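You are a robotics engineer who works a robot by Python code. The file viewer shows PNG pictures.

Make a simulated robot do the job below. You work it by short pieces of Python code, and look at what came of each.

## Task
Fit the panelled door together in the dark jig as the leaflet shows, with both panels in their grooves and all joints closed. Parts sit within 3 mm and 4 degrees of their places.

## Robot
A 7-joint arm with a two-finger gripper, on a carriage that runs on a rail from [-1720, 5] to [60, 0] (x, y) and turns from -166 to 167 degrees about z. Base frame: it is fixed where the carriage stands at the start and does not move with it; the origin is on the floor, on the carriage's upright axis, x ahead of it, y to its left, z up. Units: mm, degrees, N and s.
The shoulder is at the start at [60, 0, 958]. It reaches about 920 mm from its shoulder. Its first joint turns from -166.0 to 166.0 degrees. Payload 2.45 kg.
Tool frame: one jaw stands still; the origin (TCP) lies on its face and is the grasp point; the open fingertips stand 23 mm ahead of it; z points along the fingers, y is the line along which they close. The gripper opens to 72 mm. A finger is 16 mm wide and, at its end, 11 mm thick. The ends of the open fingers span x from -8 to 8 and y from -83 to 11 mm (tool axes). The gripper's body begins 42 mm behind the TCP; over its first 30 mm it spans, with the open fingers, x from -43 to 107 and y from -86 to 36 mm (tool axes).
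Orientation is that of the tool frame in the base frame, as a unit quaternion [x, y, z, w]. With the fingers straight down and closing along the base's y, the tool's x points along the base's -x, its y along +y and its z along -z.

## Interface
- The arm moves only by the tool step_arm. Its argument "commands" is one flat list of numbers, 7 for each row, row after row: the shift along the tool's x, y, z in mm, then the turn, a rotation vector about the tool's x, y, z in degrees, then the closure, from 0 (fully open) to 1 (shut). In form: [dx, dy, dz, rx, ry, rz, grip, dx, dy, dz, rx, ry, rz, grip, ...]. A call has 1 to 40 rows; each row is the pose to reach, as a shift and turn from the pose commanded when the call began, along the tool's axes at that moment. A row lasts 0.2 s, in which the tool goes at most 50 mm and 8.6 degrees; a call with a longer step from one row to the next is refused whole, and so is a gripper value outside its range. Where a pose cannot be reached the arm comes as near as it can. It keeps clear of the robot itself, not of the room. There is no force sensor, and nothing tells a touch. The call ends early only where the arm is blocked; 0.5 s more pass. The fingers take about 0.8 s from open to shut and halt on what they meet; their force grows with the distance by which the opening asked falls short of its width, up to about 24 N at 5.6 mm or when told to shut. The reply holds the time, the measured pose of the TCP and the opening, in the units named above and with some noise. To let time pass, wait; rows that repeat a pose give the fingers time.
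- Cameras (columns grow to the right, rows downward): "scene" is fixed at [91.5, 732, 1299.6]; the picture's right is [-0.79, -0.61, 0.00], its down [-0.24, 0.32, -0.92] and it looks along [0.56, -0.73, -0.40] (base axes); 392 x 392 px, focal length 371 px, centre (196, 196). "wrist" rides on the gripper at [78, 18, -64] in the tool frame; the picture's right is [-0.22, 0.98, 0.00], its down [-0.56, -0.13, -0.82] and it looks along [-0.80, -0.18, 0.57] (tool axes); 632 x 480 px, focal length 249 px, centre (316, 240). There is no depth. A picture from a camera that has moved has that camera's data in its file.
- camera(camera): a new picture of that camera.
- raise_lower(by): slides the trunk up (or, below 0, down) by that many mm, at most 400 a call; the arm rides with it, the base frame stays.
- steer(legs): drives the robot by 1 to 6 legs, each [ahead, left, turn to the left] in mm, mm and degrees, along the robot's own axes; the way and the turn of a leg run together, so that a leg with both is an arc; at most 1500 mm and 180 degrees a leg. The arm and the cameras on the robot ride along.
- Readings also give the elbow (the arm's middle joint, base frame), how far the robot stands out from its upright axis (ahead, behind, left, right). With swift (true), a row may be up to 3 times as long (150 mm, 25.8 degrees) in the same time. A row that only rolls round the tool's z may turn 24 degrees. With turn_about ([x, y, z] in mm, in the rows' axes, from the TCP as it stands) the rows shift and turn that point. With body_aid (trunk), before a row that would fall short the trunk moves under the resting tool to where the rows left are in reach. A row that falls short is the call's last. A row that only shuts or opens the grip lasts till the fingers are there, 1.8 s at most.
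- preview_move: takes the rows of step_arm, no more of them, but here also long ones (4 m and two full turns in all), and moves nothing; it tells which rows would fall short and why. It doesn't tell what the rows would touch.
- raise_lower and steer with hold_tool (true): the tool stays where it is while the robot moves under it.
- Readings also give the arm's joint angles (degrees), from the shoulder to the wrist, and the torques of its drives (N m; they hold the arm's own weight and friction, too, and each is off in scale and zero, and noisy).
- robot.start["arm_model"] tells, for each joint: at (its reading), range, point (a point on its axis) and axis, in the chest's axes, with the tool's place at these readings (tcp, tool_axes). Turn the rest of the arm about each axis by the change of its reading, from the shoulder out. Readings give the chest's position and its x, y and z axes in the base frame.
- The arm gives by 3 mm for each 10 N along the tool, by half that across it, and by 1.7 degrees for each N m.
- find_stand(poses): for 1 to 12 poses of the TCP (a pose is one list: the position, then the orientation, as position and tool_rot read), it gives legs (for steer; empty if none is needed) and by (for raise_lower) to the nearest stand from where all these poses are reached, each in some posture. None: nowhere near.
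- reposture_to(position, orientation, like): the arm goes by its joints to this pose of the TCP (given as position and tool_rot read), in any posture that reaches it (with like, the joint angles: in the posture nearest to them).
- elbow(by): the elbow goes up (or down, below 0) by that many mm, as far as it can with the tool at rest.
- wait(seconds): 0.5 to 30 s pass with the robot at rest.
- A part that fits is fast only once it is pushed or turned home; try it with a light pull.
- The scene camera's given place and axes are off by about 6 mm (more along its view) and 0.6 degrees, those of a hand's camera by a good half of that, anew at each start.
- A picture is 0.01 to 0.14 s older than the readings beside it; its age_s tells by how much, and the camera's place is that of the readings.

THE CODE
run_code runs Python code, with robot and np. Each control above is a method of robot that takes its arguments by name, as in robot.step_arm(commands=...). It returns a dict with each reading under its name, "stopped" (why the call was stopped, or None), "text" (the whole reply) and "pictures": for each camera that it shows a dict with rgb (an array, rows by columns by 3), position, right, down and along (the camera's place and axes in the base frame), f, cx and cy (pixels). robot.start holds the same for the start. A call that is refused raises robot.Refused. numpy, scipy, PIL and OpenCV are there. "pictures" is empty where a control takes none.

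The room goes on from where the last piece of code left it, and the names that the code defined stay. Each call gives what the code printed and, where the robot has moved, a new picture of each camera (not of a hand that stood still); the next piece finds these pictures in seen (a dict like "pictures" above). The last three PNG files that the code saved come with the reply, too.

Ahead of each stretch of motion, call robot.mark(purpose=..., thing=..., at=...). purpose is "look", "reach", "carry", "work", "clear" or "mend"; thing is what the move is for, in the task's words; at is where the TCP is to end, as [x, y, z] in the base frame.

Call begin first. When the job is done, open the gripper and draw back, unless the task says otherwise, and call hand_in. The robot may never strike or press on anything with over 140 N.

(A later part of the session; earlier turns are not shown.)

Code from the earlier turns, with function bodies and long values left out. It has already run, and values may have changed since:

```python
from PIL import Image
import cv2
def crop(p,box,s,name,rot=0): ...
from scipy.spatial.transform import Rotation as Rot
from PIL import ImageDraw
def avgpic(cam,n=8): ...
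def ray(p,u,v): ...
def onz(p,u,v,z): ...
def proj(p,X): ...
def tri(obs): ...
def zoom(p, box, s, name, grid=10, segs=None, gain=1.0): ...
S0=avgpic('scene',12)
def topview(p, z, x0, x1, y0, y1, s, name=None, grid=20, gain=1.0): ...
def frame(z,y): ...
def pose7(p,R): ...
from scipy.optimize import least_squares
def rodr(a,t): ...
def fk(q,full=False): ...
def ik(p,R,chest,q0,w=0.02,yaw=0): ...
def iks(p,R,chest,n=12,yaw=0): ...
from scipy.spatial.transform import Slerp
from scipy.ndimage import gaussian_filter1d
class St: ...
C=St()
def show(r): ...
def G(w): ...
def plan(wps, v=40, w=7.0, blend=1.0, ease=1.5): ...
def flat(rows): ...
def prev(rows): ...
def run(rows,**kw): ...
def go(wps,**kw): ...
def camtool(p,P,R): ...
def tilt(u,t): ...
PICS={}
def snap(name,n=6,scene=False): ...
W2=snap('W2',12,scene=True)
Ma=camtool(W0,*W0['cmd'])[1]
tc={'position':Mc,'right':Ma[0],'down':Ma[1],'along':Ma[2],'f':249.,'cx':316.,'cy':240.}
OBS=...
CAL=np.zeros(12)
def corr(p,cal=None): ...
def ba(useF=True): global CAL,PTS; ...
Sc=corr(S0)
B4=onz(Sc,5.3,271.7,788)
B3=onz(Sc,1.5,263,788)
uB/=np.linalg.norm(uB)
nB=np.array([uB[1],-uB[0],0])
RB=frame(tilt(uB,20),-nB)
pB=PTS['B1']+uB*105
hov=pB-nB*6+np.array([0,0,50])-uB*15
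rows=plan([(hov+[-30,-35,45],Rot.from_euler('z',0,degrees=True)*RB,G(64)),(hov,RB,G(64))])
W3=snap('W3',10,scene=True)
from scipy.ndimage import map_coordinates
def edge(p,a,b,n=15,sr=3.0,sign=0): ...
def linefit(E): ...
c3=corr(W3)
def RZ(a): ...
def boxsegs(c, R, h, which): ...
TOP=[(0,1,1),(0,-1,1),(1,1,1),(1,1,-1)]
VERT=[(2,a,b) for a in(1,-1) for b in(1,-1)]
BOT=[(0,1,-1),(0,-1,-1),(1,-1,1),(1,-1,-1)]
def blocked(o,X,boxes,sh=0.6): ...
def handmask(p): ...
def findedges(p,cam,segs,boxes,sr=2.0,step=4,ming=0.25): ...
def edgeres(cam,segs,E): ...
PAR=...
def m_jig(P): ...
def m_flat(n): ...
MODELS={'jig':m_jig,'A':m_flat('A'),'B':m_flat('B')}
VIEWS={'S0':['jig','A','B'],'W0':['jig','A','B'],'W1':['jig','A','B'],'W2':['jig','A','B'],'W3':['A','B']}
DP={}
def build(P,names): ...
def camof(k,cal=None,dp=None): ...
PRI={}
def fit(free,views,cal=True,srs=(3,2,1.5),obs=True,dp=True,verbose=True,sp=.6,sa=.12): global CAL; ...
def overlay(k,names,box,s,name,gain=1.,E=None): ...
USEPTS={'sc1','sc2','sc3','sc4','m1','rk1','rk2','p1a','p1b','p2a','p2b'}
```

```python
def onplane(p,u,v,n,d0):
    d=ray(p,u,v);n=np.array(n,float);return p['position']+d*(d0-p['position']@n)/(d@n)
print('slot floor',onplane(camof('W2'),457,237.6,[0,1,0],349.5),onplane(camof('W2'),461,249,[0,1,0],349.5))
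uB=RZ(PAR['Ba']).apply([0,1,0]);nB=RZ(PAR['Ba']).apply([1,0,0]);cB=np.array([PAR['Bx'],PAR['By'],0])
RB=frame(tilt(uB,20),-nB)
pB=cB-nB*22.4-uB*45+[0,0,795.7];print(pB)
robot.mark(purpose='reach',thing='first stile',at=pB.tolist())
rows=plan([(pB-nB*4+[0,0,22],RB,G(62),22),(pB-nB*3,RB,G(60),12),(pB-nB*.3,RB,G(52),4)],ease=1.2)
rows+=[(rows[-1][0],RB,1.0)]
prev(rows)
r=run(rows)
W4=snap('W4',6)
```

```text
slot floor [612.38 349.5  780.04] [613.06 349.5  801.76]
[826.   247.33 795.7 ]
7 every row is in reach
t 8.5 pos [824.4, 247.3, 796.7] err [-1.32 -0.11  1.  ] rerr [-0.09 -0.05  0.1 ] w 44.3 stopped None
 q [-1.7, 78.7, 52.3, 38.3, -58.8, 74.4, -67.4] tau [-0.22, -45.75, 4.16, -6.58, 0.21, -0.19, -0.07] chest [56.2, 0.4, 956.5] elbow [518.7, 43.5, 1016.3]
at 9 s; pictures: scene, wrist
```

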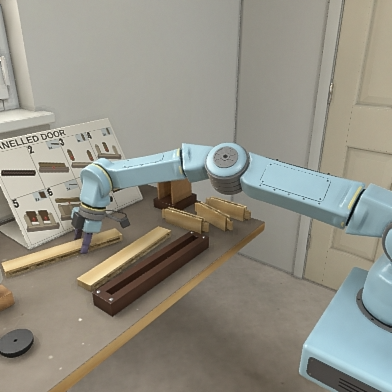

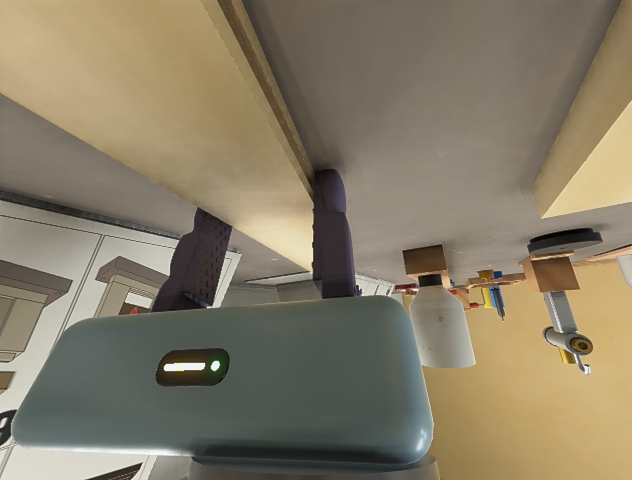

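```python
RS=frame(tilt([0,1,0],20),[-1,0,0])
pS=np.array([565.3,154,829.4])
robot.mark(purpose='carry',thing='first stile',at=pS.tolist())
rows=plan([(C.p+[-4,-1,40],RB,1,18),(C.p+[-40,-14,68],RB,1,30),(pS+[30,10,36],RS,1,36),(pS+[0,0,16],RS,1,20)],w=4)
prev(rows);r=run(rows)
W5=snap('W5',10,scene=True);print(camtool(W5,*W5['cmd']))
zoom(PICS['sW5'],(40,130,260,330),5,'a.png')
```

```text
13 every row is in reach
t 11.5 pos [563.7, 153.9, 845.3] err [-1.6 -0.1 -0.1] rerr [-0.22 -0.08 -0.01] w 0.1 stopped None
 q [31.7, 53.3, 64.1, 115.5, -60.0, 43.6, -44.3] tau [0.61, -27.58, 5.52, -5.35, 0.05, -0.14, -0.08] chest [56.4, 0.6, 958.2] elbow [421.8, -144.9, 1185.0]
(array([ 78.8 ,  19.3 , -65.07]), array([[-0.22,  0.98,  0.  ],
       [-0.56, -0.12, -0.82],
       [-0.8 , -0.18,  0.58]]))
at 12 s; pictures: scene, wrist, a.png
```

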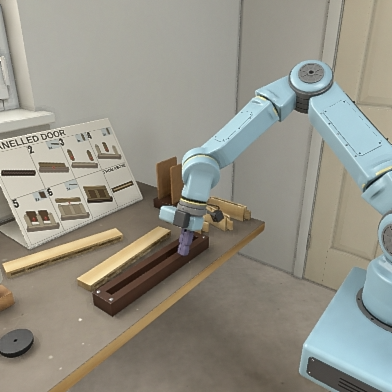

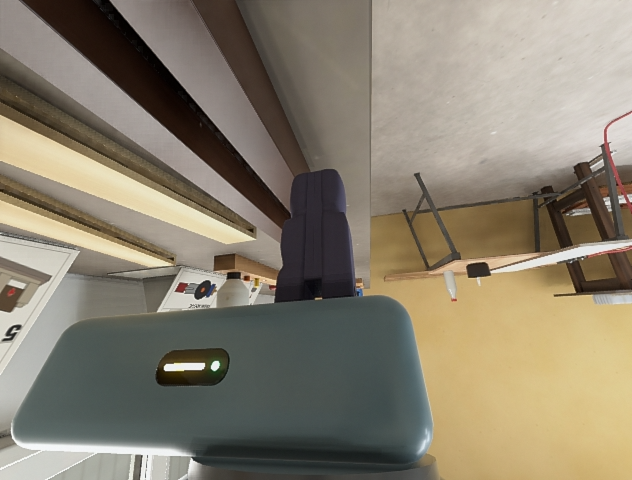

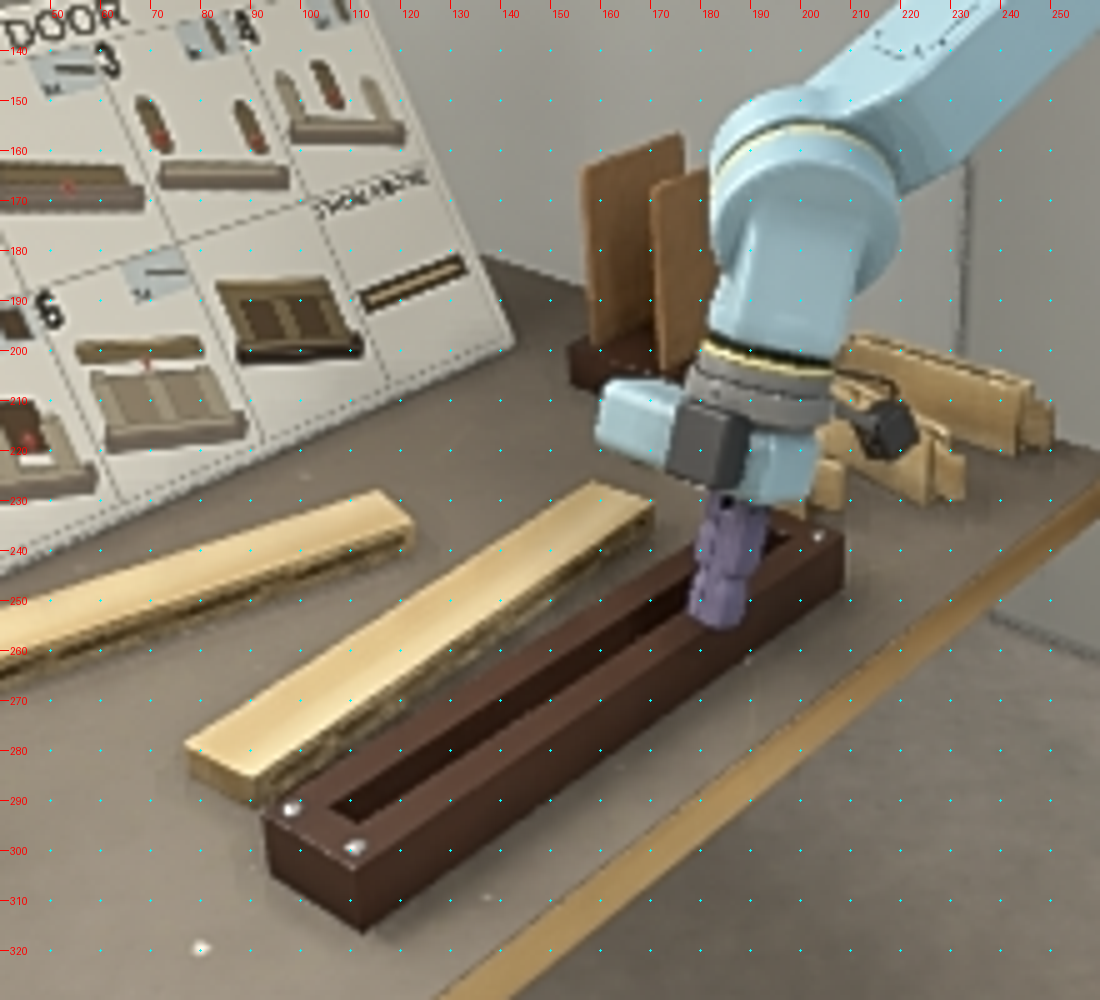

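```python
Bold={k:PAR[k] for k in('Bx','By','Ba')}
PAR.update(B2x=PAR['Bx'],B2y=PAR['By'],B2a=PAR['Ba']);MODELS['B2']=m_flat('B2')
PICS['sW5']['mask']=[[(155,140),(260,100),(260,240),(195,260),(175,258),(175,232),(157,224)]]
VIEWS.update({'W5':['jig','A','B2'],'sW5':['jig','A','B2']})
zoom(PICS['sW5'],(0,215,220,325),6,'a.png')
zoom(W5,(0,60,300,300),4.5,'b.png',gain=1.4,grid=20)
zoom(W4,(120,60,400,320),4.5,'c.png',gain=1.4,grid=20)
```

```text
at 12 s; pictures: a.png, b.png, c.png
```

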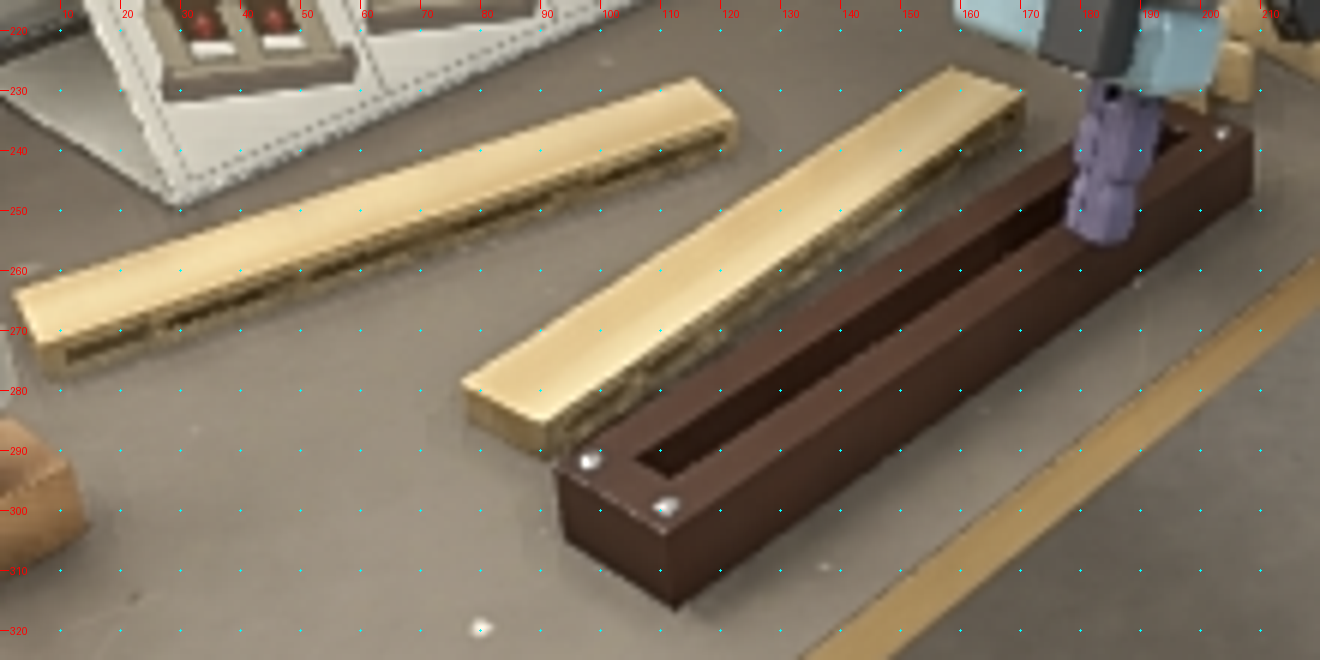

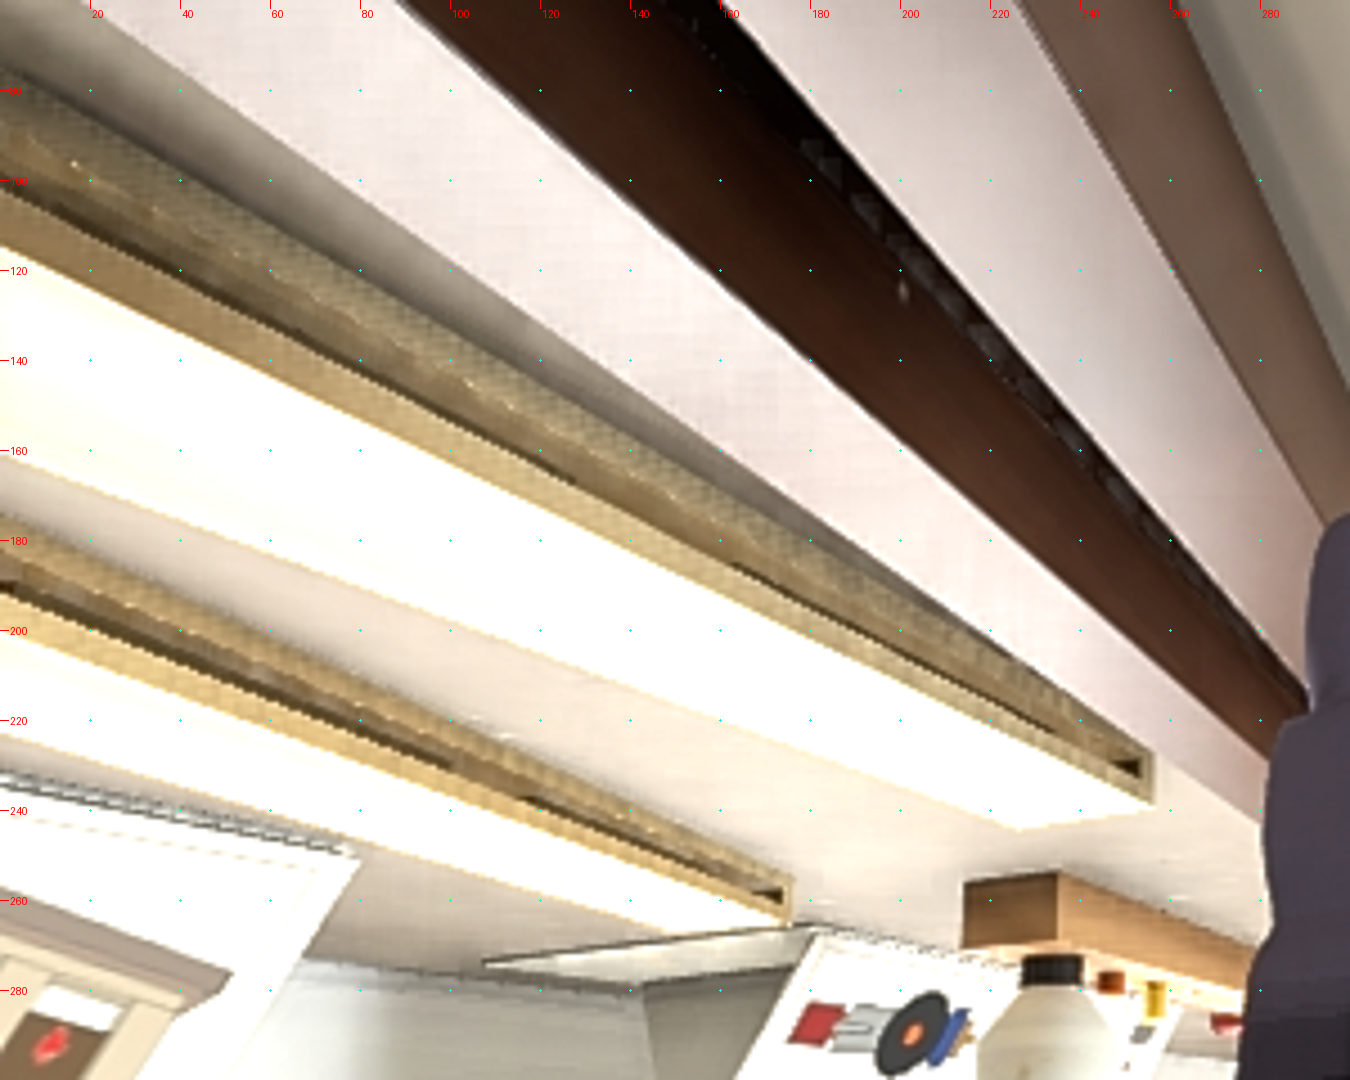

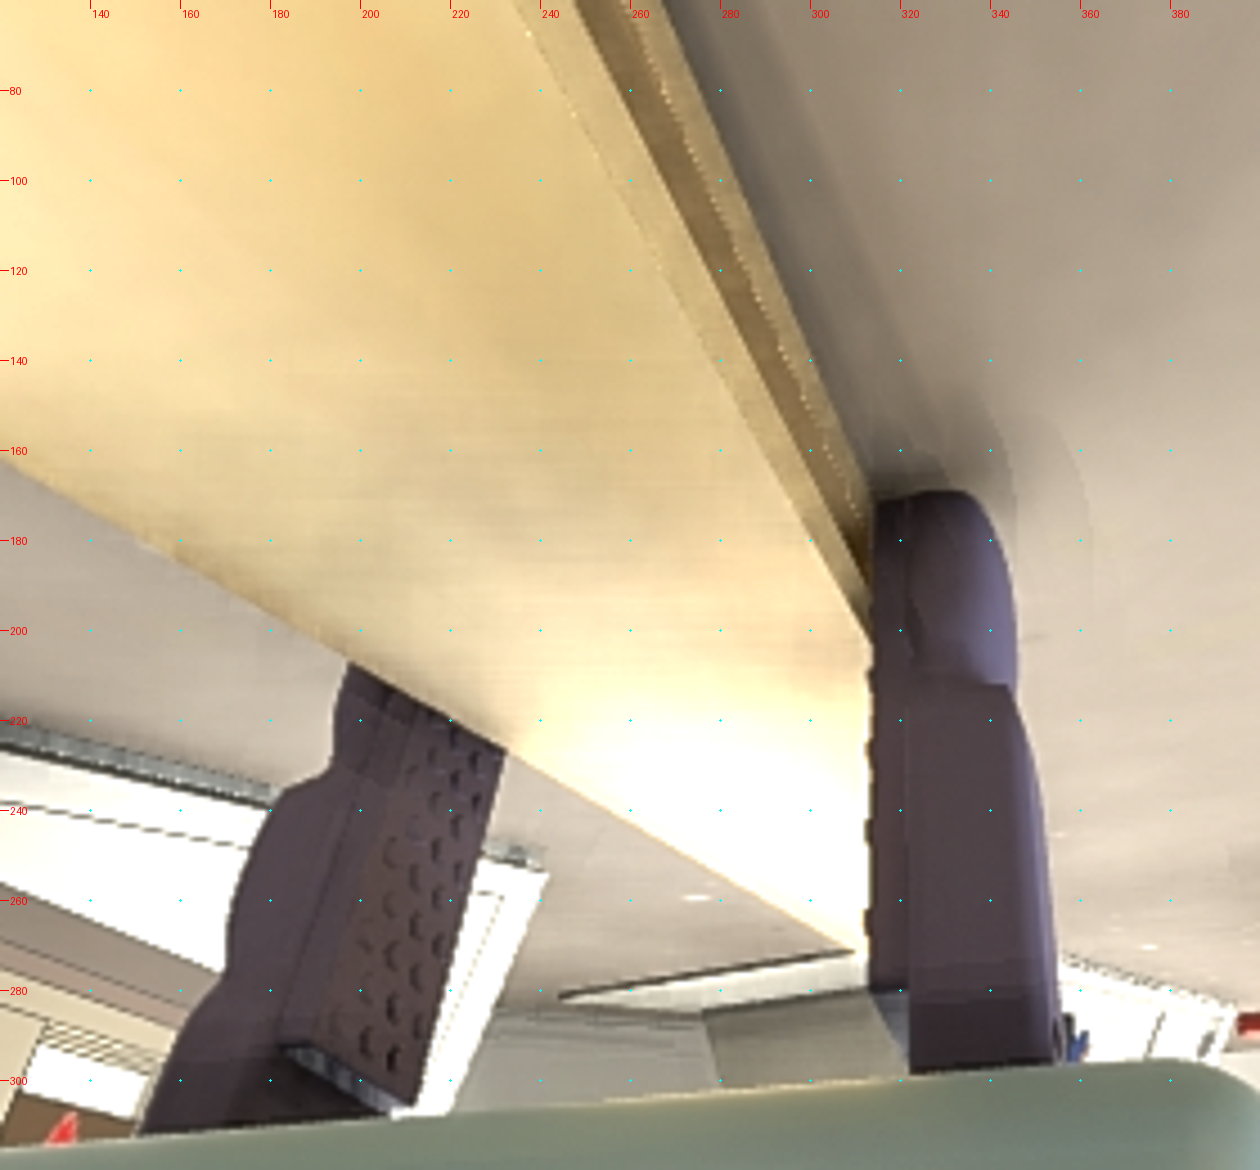

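```python
print([repr(x[2]) for x in rows])
print([x[0].round(1).tolist() for x in rows[:5]])
def m_flatfull(n):
    def m(P):
        c=np.array([P[n+'x'],P[n+'y'],P['zt']+P['T']/2]);R=RZ(P[n+'a']).as_matrix();h=np.array([P['W'],P['L'],P['T']])/2
        return boxsegs(c,R,h,TOP+VERT+[(1,-1,-1)]),[(c,R,h)]
    return m
PAR.update(B1x=PAR['Bx'],B1y=PAR['By'],B1a=PAR['Ba']);MODELS['B1']=m_flatfull('B1')
VIEWS['W4']=['A','B1']
PAR['B2x']-=3
FREE=list(PAR)
E=fit(FREE,VIEWS,srs=(4,3,2,1.5))
overlay('W4',VIEWS['W4'],(0,0,632,300),2.2,'a.png');overlay('W5',VIEWS['W5'],(0,0,400,300),3.4,'b.png')
```

```text
['1.0', '1.0', '1.0', '1.0', '1.0', '1.0', '1.0', '1.0', '1.0', '1.0', '1.0', '1.0', '1']
[[825.2, 247.3, 801.4], [823.5, 246.9, 817.6], [818.3, 245.1, 835.2], [799.8, 238.5, 852.6], [772.9, 228.7, 863.1]]
code15:126: RuntimeWarning: invalid value encountered in sqrt
  sd=np.sqrt(np.diag(np.linalg.pinv(s.jac.T@s.jac)))
zt=768.95(0.75) jx=611.84(0.56) jy=198.73(0.68) ja=-0.08(0.09) jz=802.69(0.71) jw=59.47(0.16) jl=339.43(0.84) sw=19.96(0.15) sl=300.91(0.83) L=300.68(0.68) W=45.08(0.12) T=18.85(0.27) Ax=714.29(0.59) Ay=196.90(0.73) Aa=4.38(0.10) Bx=859.26(0.82) By=283.62(1.01) Ba=-16.63(0.13) B2x=857.61(0.87) B2y=282.45(1.11) B2a=-16.46(0.23) B1x=165502042619.45(0.00) B1y=84549642270.79(nan) B1a=-102616884447.68(nan)
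cal [ -0.22   0.95  -2.22   0.14  -0.16  -0.34   0.45  -1.21 -10.6   -0.46   0.09  -0.13] sd [0.42 0.38 0.7  0.08 0.08 0.07 2.4  1.94 2.07 0.1  0.15 0.08]
S0 282 med|e| 0.08 None
W0 276 med|e| 0.10 [-0.01  0.15  0.36  0.06 -0.16  0.05]
W1 235 med|e| 0.09 [ 0.05  0.08  0.05 -0.03 -0.01 -0.02]
W2 418 med|e| 0.16 [ 0.41 -0.15  0.25 -0.1  -0.03 -0.08]
W3 216 med|e| 0.06 [-1.35 -0.09  0.37 -0.04  0.02 -0.04]
W5 547 med|e| 0.14 [ 0.65  0.01 -0.38 -0.07  0.03  0.07]
sW5 242 med|e| 0.09 None
W4 68 med|e| 0.05 [ 0.3  -0.08 -0.71 -0.04 -0.05 -0.01]
at 12 s; pictures: a.png, b.png
```

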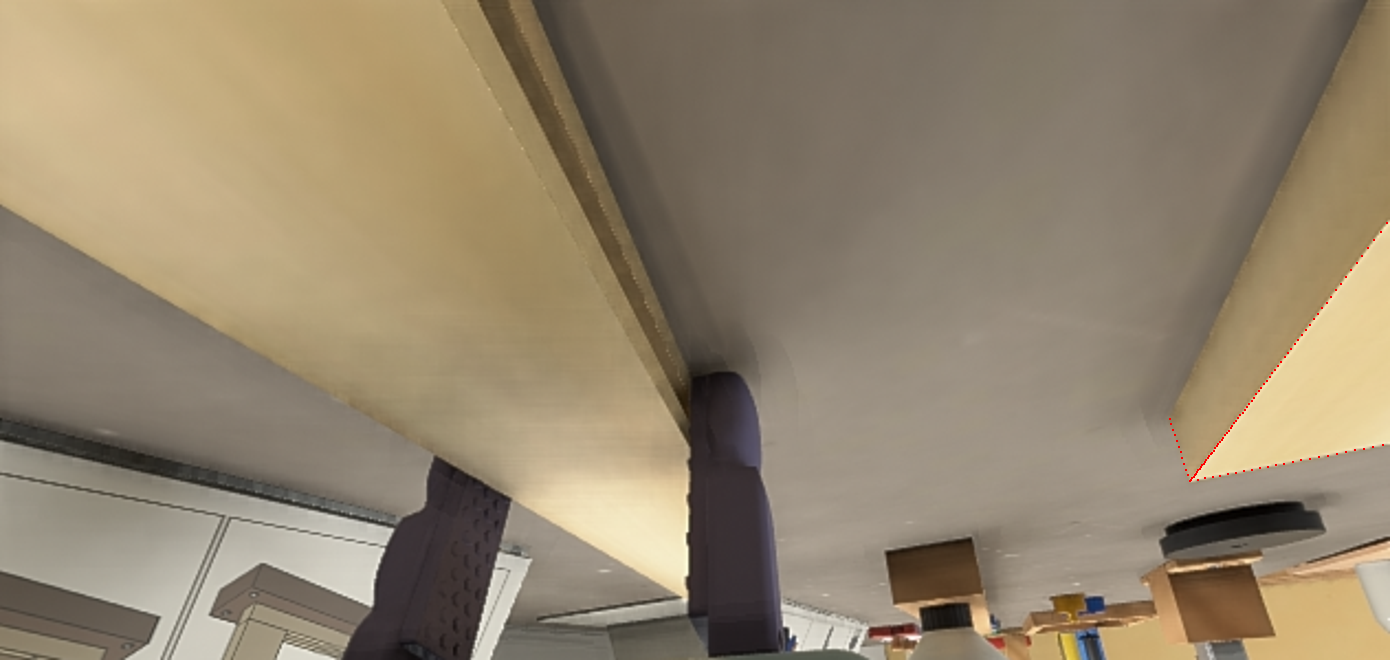

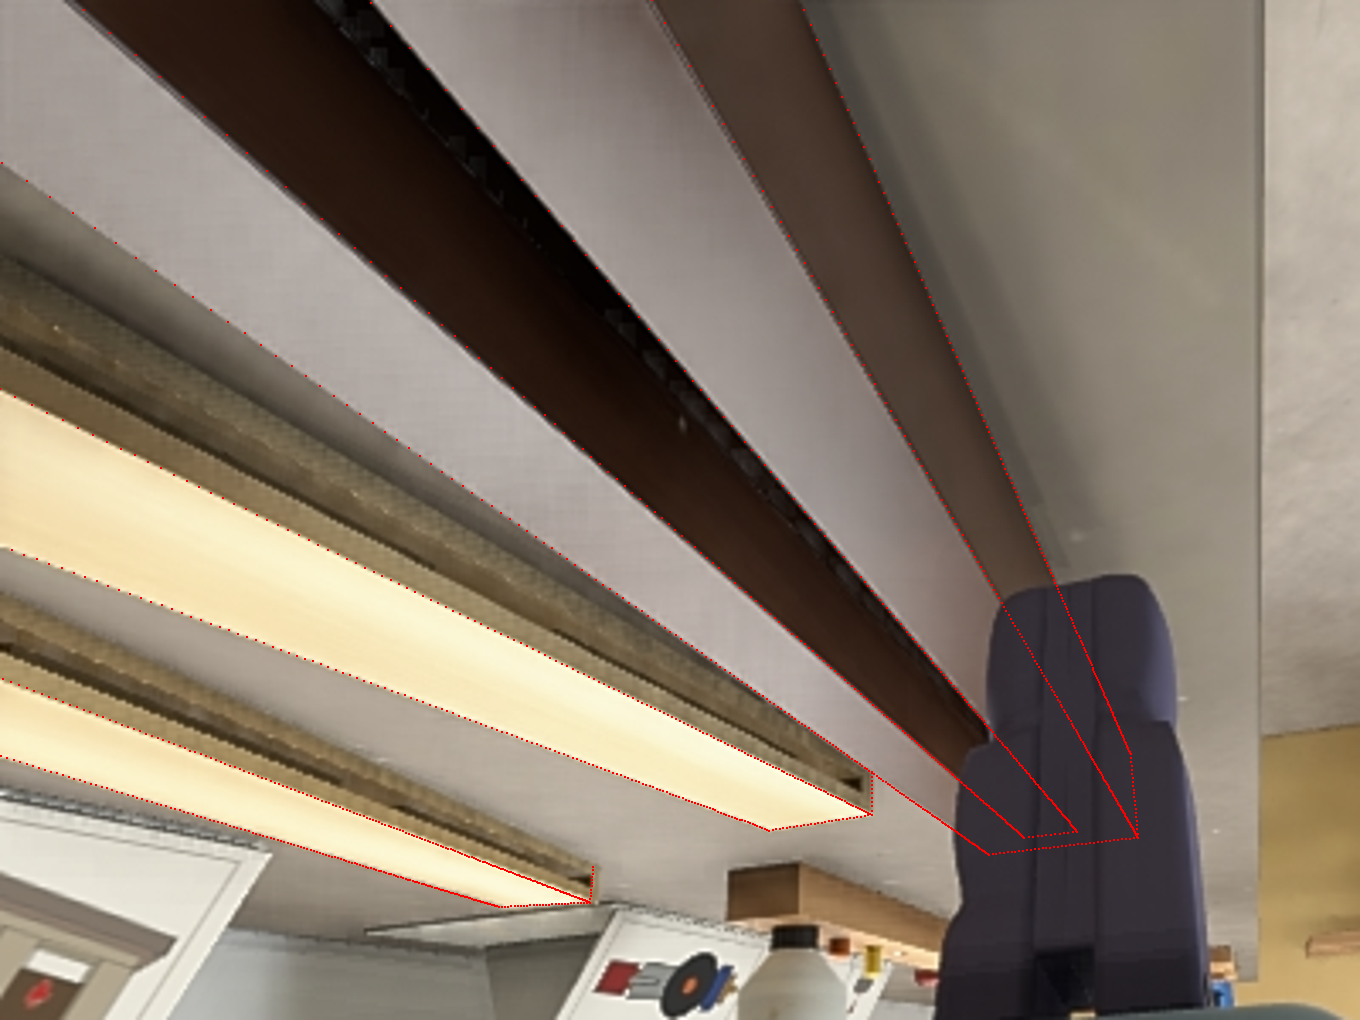

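```python
import inspect
PAR.update(B1x=PAR['Bx']-1,B1y=PAR['By'],B1a=PAR['Ba'])
ct=corr(tc)
for nm,a,b in [('back top',(5,96),(195,205)),('near top',(203,5),(300,180)),('groove top',(219,5),(305,177)),('groove bot',(233,5),(308,170)),('bottom',(245,5),(308,157))]:
    e0,e1,sd=linefit(edge(W4,a,b,25,sr=3));
    y=-44.6 if nm=='back top' else 0
    X=np.array([onplane(ct,*e,[0,1,0],y) for e in(e0,e1)])
    Xb=RB.apply(X)
    print(nm,e0,e1,round(sd,2),'tool',X.round(1).tolist(),'height rel TCP',Xb[:,2])
print(RB.apply([[8,0,23],[-8,0,23]]))
zoom(W4,(270,130,350,220),11,'a.png',gain=2)
```

```text
back top [ 5.14 95.76] [194.94 205.1 ] 0.1 tool [[70.1, -44.6, -17.7], [19.6, -44.6, 0.6]] height rel TCP [-7.35 -7.3 ]
near top [203.09   4.95] [300.21 179.88] 0.19 tool [[73.6, 0.0, -19.2], [25.2, 0.0, -1.9]] height rel TCP [-7.1  -6.88]
groove top [219.38   4.81] [305.75 176.63] 0.05 tool [[72.2, 0.0, -12.4], [18.9, 0.0, 7.0]] height rel TCP [-13.05 -13.06]
groove bot [232.97   5.01] [304.91 163.11] 0.24 tool [[70.6, 0.0, -5.1], [20.8, 0.0, 12.5]] height rel TCP [-19.4  -18.92]
bottom [243.89   5.46] [307.85 157.06] 0.05 tool [[69.0, 0.0, 2.3], [17.2, 0.0, 21.2]] height rel TCP [-25.82 -25.76]
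[[  0.1    0.33 -24.35]
 [  4.4   14.74 -18.88]]
at 12 s; pictures: a.png
```

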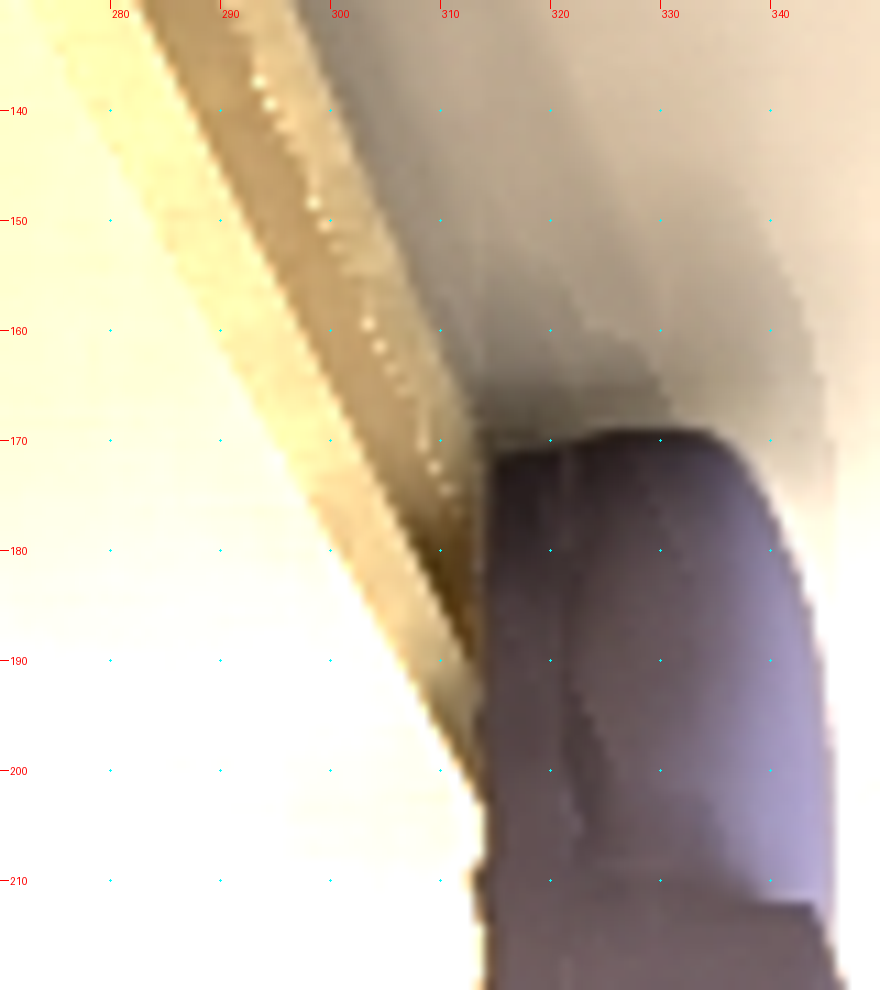

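```python
uB=RZ(PAR['B2a']).apply([0,1,0]);nB=RZ(PAR['B2a']).apply([1,0,0]);cB=np.array([PAR['B2x'],PAR['B2y'],0])
t=27;RB=frame(tilt(uB,t),-nB)
zt=769.6
# patch centre (tool z = 16) over the stile's middle
pB=cB-nB*22.0-uB*(16*np.sin(np.radians(t)))+[0,0,zt+1.2+23*np.cos(np.radians(t))+8*np.sin(np.radians(t))];print(pB)
robot.mark(purpose='mend',thing='first stile',at=pB.tolist())
rows=plan([(pB+[-60,-35,62],RB,G(62),42),(pB-nB*4+[0,0,26],RB,G(62),25),(pB-nB*3,RB,G(62),12),(pB,RB,G(62),4)],ease=1.2)
rows=[(p,R,G(62)) for p,R,g in rows]
rows+=[(rows[-1][0],RB,1.0)]
pr=prev(rows)
if 'every row' in pr['text']:
    r=run(rows);W6=snap('W6',4)
```

```text
[834.46 281.72 794.93]
14 every row is in reach
t 15.4 pos [834.0, 281.5, 795.8] err [-0.46 -0.22  0.87] rerr [ 0.18 -0.14 -0.13] w 44.6 stopped None
 q [-3.8, 82.1, 57.4, 33.4, -57.2, 70.9, -68.3] tau [-0.48, -46.07, 4.1, -5.63, 0.36, -0.17, -0.09] chest [57.3, -0.3, 959.2] elbow [520.9, 57.9, 993.4]
at 15 s; pictures: scene, wrist
```

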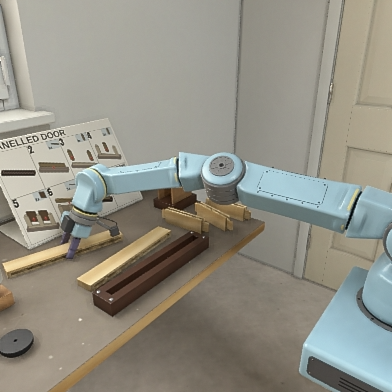

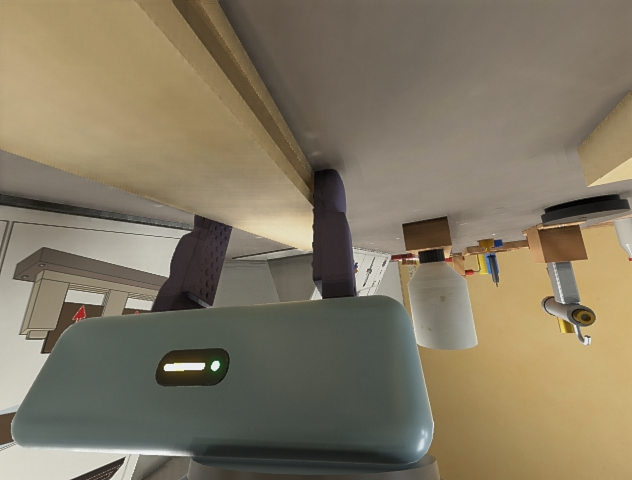

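```python
robot.mark(purpose='carry',thing='first stile',at=[565,191,829])
r=go([(C.p+[-1,0,8],RB,1,5)],ease=1.2)
W7=snap('W7',4,scene=True)
Image.fromarray(np.vstack([W6['rgb'][:310],W7['rgb'][:310]])).resize((1264,1240),Image.BICUBIC).save('a.png')
```

```text
t 16.5 pos [832.3, 282.4, 802.7] err [-1.16  0.68 -0.23] rerr [ 0.18 -0.   -0.  ] w 44.6 stopped None
 q [-3.4, 81.2, 57.3, 34.4, -57.0, 71.0, -67.7] tau [-0.02, -47.59, 4.48, -5.91, 0.42, -0.24, -0.13] chest [57.4, -0.3, 959.2] elbow [516.9, 57.9, 1002.1]
at 16 s; pictures: scene, wrist, a.png
```

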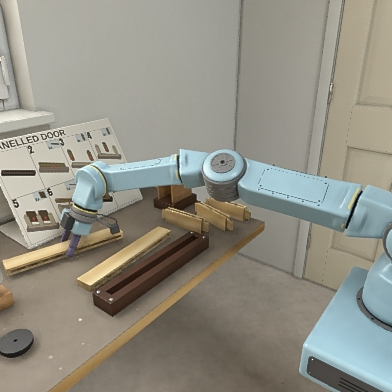

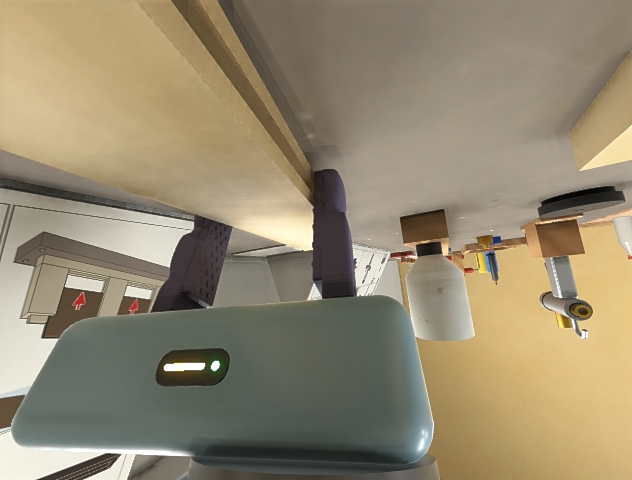

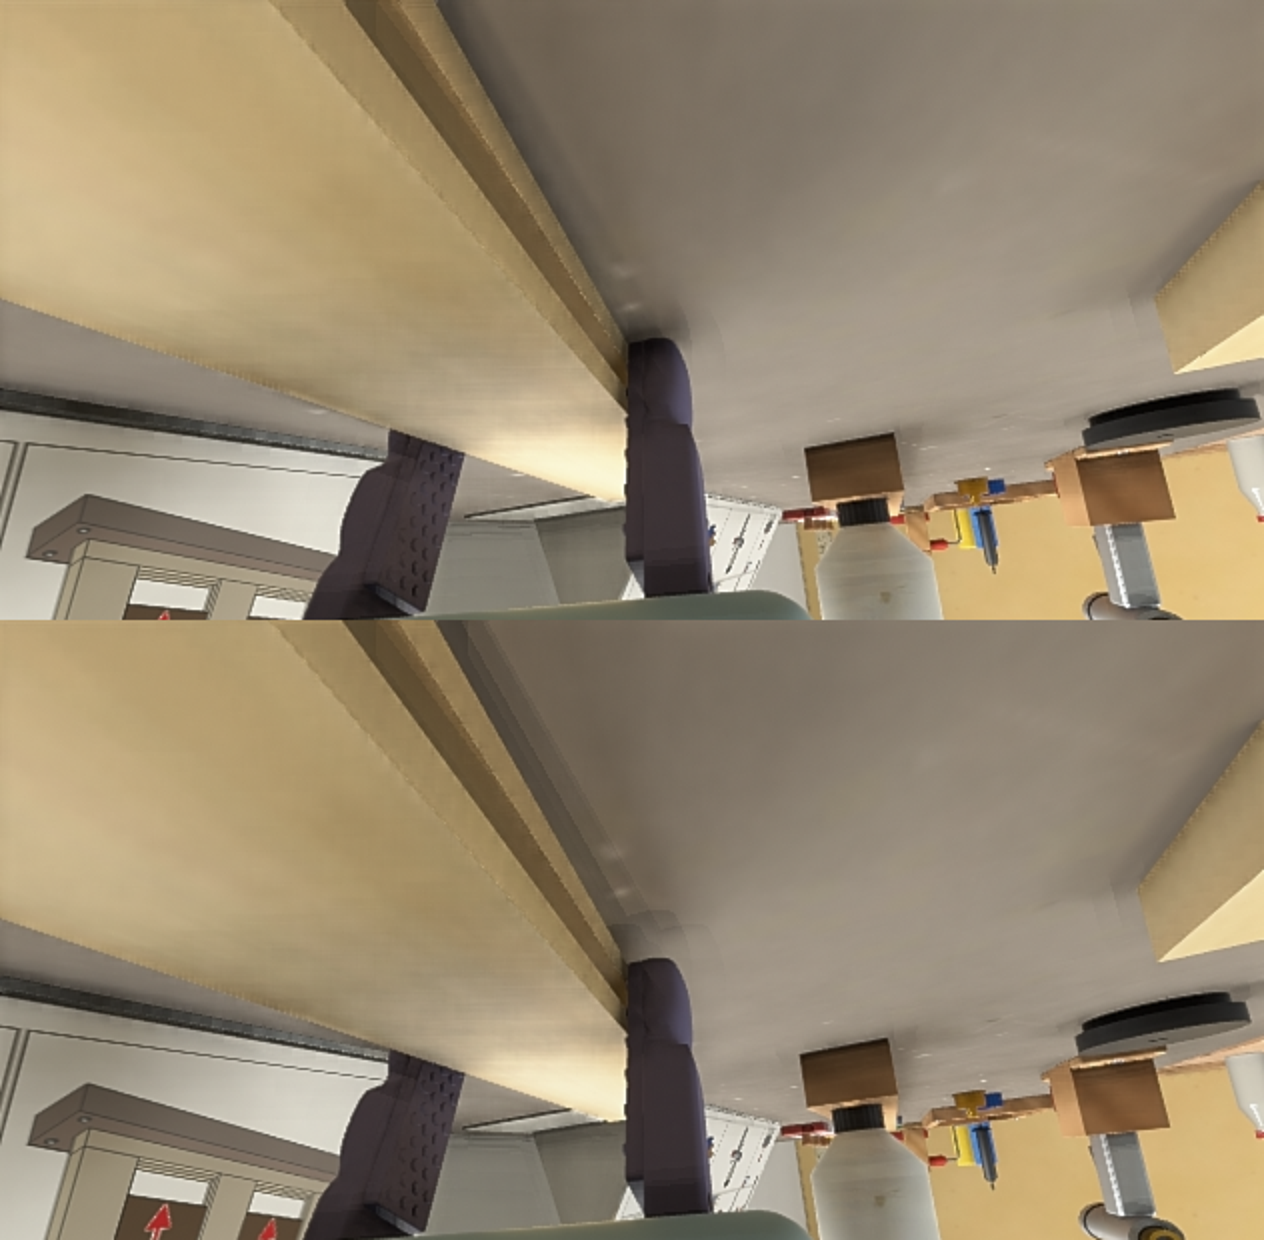

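```python
RS=frame(tilt([0,1,0],27),[-1,0,0])
pS=np.array([564.3,191.4,828.4])
rows=plan([(C.p+[-12,-4,26],RB,1,12),(C.p+[-60,-20,46],RB,1,24),(pS+[35,10,24],RS,1,30),(pS+[0,0,10],RS,1,14)],w=3,ease=2)
pr=prev(rows);r=run(rows)
W8=snap('W8',8,scene=True);print(camtool(W8,*W8['cmd']))
zoom(PICS['sW8'],(40,130,260,330),5,'a.png')
```

```text
16 every row is in reach
t 20.1 pos [561.2, 190.7, 840.4] err [-3.1 -0.7  2. ] rerr [-0.01 -0.02  0.08] w 44.6 stopped None
 q [30.1, 57.3, 65.8, 115.4, -59.9, 37.6, -40.3] tau [-0.94, -28.91, 6.37, -5.11, 0.02, -0.32, -0.12] chest [56.6, -0.7, 959.8] elbow [437.3, -143.9, 1163.2]
(array([ 77.85,  18.3 , -65.93]), array([[-0.21,  0.98, -0.  ],
       [-0.56, -0.12, -0.82],
       [-0.8 , -0.17,  0.57]]))
at 20 s; pictures: scene, wrist, a.png
```

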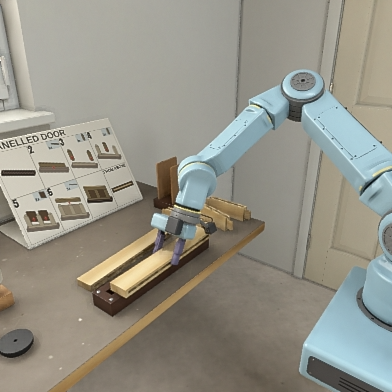

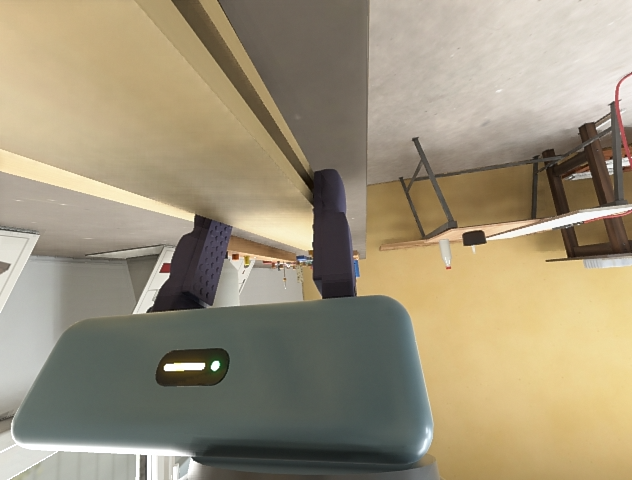

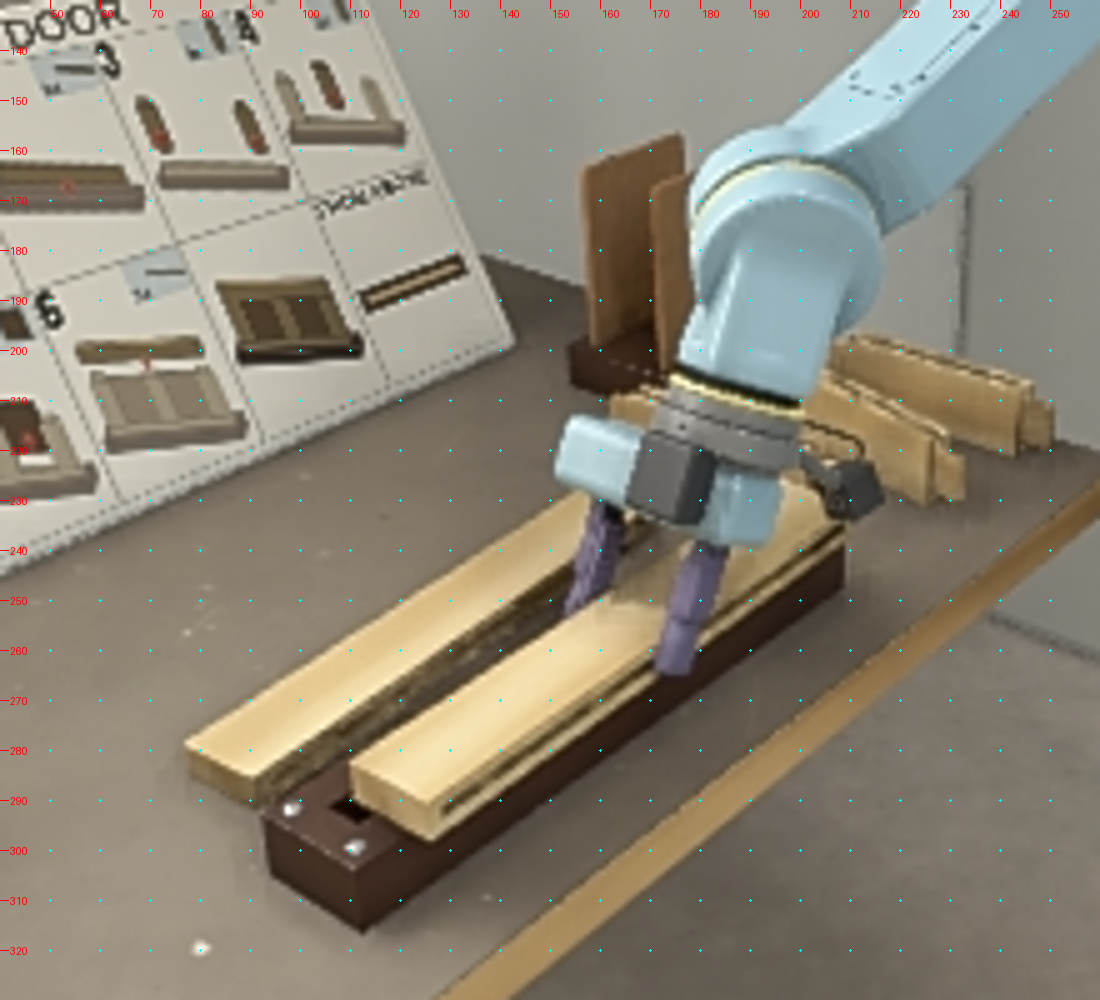

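```python
Mc=np.array([78,18,-64.]);tc['position']=Mc
def tcpof(cam):
    # tool pose that belongs to an uncorrected camera pose
    B=np.stack([cam['right'],cam['down'],cam['along']],1);R=Rot.from_matrix(B@np.linalg.inv(Ma.T))
    return cam['position']-R.apply(Mc),R
for k,p in PICS.items():
    if p['f']<300 and 'read' in p:
        P,R=tcpof(p);a,B=fk(np.array(p['q']));a=a+[57,0,958.3]
        print(k,'cam-cmd',P-p['cmd'][0],np.degrees((R*p['cmd'][1].inv()).as_rotvec()),'read-cmd',p['read'][0]-p['cmd'][0],np.degrees((p['read'][1]*p['cmd'][1].inv()).as_rotvec()),'fk-cmd',a-p['cmd'][0],DP.get(k))
def m_free(n,dims=('W','L','T'),which=TOP+VERT+BOT,R0=None):
    def m(P):
        c=np.array([P[n+'x'],P[n+'y'],P[n+'z']]);R=Rot.from_rotvec(np.radians([P[n+'a'],P[n+'b'],P[n+'c']])).as_matrix()
        if R0 is not None: R=R@R0
        h=np.array([P[d] for d in dims])/2
        return boxsegs(c,R,h,which),[(c,R,h)]
    return m
def addfree(n,c,r=(0,0,0),sp=5,sa=2,**kw):
    ks=[n+a for a in'xyzabc']
    for k,v,s in zip(ks,list(c)+list(r),[sp]*3+[sa]*3): PAR[k]=float(v);PRI[k]=(float(v),s)
    MODELS[n]=m_free(n,**kw);return ks
ks=addfree('H8',[586.3,198.7,822.5])
PICS['sW8']['mask']=[[(149,213),(180,150),(260,100),(220,236),(195,241),(184,243),(180,268),(169,268),(173,238),(166,236),(160,254),(151,254),(155,230),(149,226)]]
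E=fit(ks,{'sW8':['jig','H8'],'W8':['H8']},cal=False,srs=(3,2,1.5),obs=False)
overlay('sW8',['jig','H8','A'],(60,200,230,325),7,'a.png')
```

```text
W2 cam-cmd [-0.47  0.21  0.9 ] [0.12 0.17 0.25] read-cmd [-1.2  0.4 -0.9] [-0.06  0.1  -0.02] fk-cmd [-0.3  -0.67  0.48] [ 0.41 -0.15  0.25 -0.1  -0.03 -0.08]
W3 cam-cmd [0.55 0.65 0.11] [ 0.02 -0.05  0.12] read-cmd [-0.87 -0.21  0.1 ] [-0.09 -0.14 -0.08] fk-cmd [-0.83 -0.33  1.29] [-1.35 -0.09  0.37 -0.04  0.02 -0.04]
W4 cam-cmd [-0.95 -0.5   1.74] [ 0.01 -0.11  0.33] read-cmd [-1.32 -0.11  1.  ] [-0.09 -0.05  0.1 ] fk-cmd [-0.84 -2.25  0.39] [ 0.3  -0.08 -0.71 -0.04 -0.05 -0.01]
W5 cam-cmd [-1.37 -1.09  0.78] [-0.01 -0.17  0.1 ] read-cmd [-1.6 -0.1 -0.1] [-0.22 -0.08 -0.01] fk-cmd [-1.63 -1.08  0.25] [ 0.65  0.01 -0.38 -0.07  0.03  0.07]
W6 cam-cmd [-0.83 -0.25 -0.53] [ 0.26 -0.13  0.07] read-cmd [-0.46 -0.22  0.87] [ 0.18 -0.14 -0.13] fk-cmd [-1.19 -0.1  -0.86] None
W7 cam-cmd [-0.76  0.87  0.51] [ 0.33 -0.04  0.07] read-cmd [-1.16  0.68 -0.23] [ 0.18 -0.   -0.  ] fk-cmd [-1.23 -0.93 -1.14] None
W8 cam-cmd [-0.87 -0.61  1.96] [ 0.08 -0.14  0.36] read-cmd [-3.1 -0.7  2. ] [-0.01 -0.02  0.08] fk-cmd [-2.12 -0.69  1.02] None
H8x=585.84(0.50) H8y=197.13(0.67) H8z=823.73(0.49) H8a=-0.13(0.20) H8b=0.14(0.19) H8c=1.13(0.21)
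sW8 137 med|e| 0.13 None
W8 117 med|e| 0.07 [-0.36 -0.   -0.3   0.03 -0.   -0.03]
at 20 s; pictures: a.png
```

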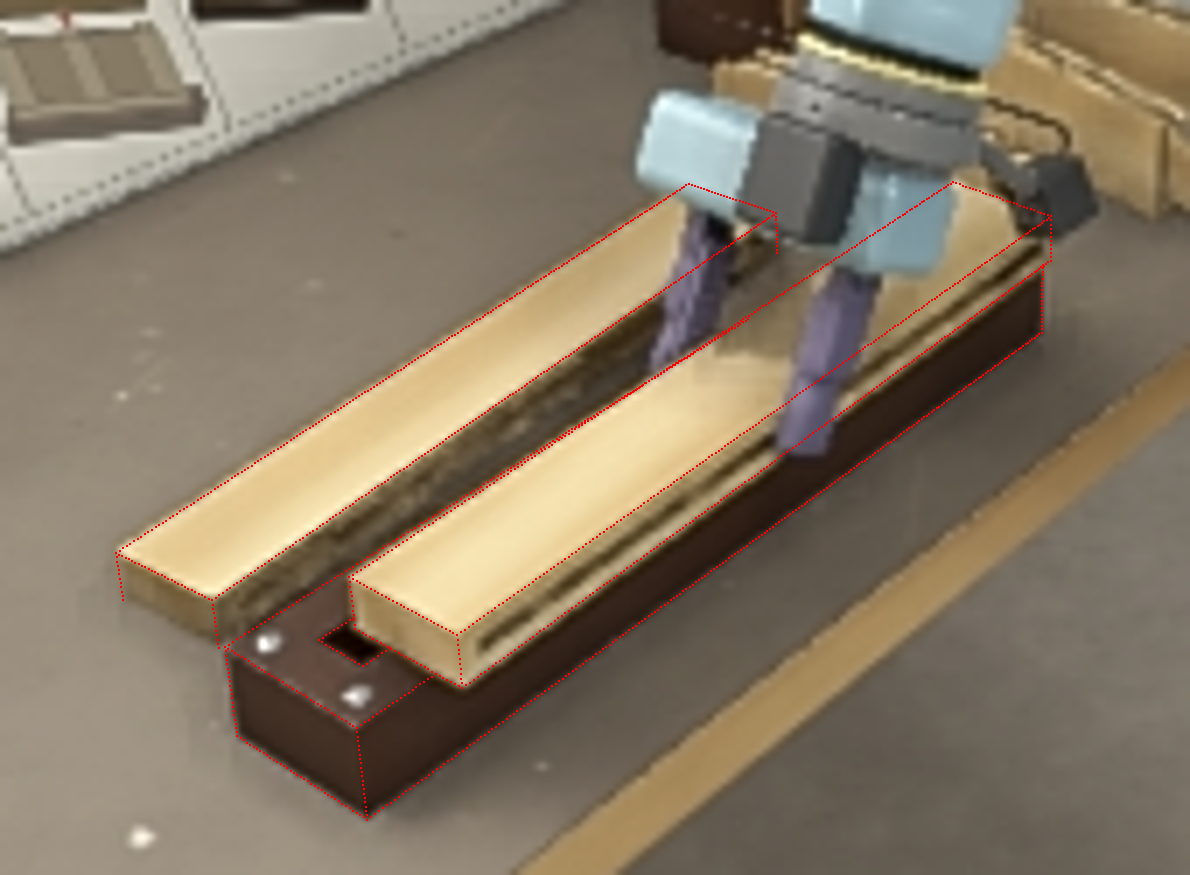

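```python
def vdir(p,lines,sr=4):
    ct=corr(tc);N=[]
    for a,b in lines:
        e0,e1,sd=linefit(edge(p,a,b,30,sr=sr));n=np.cross(ray(ct,*e0),ray(ct,*e1));N.append(n/np.linalg.norm(n))
    d=np.linalg.svd(np.array(N))[2][-1];return d*-np.sign(d[0]),np.array(N)@d
for p in (W6,W7,W8):
    d,res=vdir(p,[((5,151),(190,211)),((175,3),(305,182)),((221,3),(305,158))]);print(d,'yaw in tool',np.degrees(np.arcsin(d[1])),'tilt',np.degrees(np.arctan2(d[2],-d[0])),res*1000)
d,res=vdir(W4,[((5,96),(195,205)),((219,5),(305,177)),((245,5),(308,157))]);print('W4',np.degrees(np.arcsin(d[1])),np.degrees(np.arctan2(d[2],-d[0])),res*1000)
```

```text
[-0.89  0.01  0.46] yaw in tool 0.7042083880860005 tilt 27.382659042096652 [ 0.02 -0.12  0.1 ]
[-0.89  0.01  0.46] yaw in tool 0.7594703528079084 tilt 27.259636479638317 [ 0.06 -0.35  0.3 ]
[-0.89  0.01  0.46] yaw in tool 0.7767801232624353 tilt 27.311836425695684 [ 0.   -0.03  0.02]
W4 -0.0022768640965783577 19.95533016896879 [ 0.01 -0.08  0.08]
at 20 s; pictures: none, as the robot has not moved
```

```python
RS2=RZ(-0.95)*RS
pS=np.array([565.2,192.3,826.6])
rows=plan([(pS,RS2,1,6)],ease=1.5)
RH=frame([1,0,0],[0,0,-1])
rows2=rows+[(pS,RS2,G(60))]
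sv=(C.p,C.R,C.g);C.p,C.R,C.g=rows2[-1]
rows3=plan([(pS+[-4,0,26],RS2,G(60),16),((505,195,848),Slerp([0,1],Rot.concatenate([RS2,RH]))(.5),G(48)),((515,198,801),RH,G(36))],w=7.5)
rows4=rows3+[(np.array([557.5,198,801]),RH,G(36))]
C.p,C.R,C.g=sv
pr=prev(rows2+rows4)
q=np.array(C.last['joint angles'])
for p,R,g in rows4[::3]+rows4[-1:]:
    q,e=ik(p,R,np.array([57,0,958.]),q);print(p,q,e)
```

```text
22 would fall short: row 16 (row 16: joint 4 at its end (1 is at the shoulder); short by 4.0 mm and 4.0 degrees; another posture of the arm reaches the last pose; with body_aid the robot looks for a place from which the rows are in reach)
[564.46 192.3  831.4 ] [ 29.26  57.67  64.5  115.23 -60.44  36.18 -38.57] 0.0006015422102683227
[547.69 192.95 851.49] [ 23.62  43.38  54.47 123.89 -67.28  18.41 -18.45] 0.014182129050587775
[521.27 194.22 849.33] [-24.67  27.87  -0.39 138.27  -1.43 -27.52 -49.09] 0.0301874877051616
[506.81 195.54 839.51] [-42.12  35.44 -10.11 146.54  34.01 -64.03 -51.9 ] 0.011212130847628813
[511.51 196.95 817.41] [-55.32  52.18 -17.34 145.22  62.39 -95.22 -35.92] 0.011346317433533468
[515. 198. 801.] [ -64.81   65.94  -23.7   139.62   83.05 -106.08  -24.93] 0.005830446797796155
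[557.5 198.  801. ] [ -59.91   65.04  -24.83  134.32   76.55 -103.14  -30.19] 0.0019149324290000783
at 20 s; pictures: scene, wrist
```

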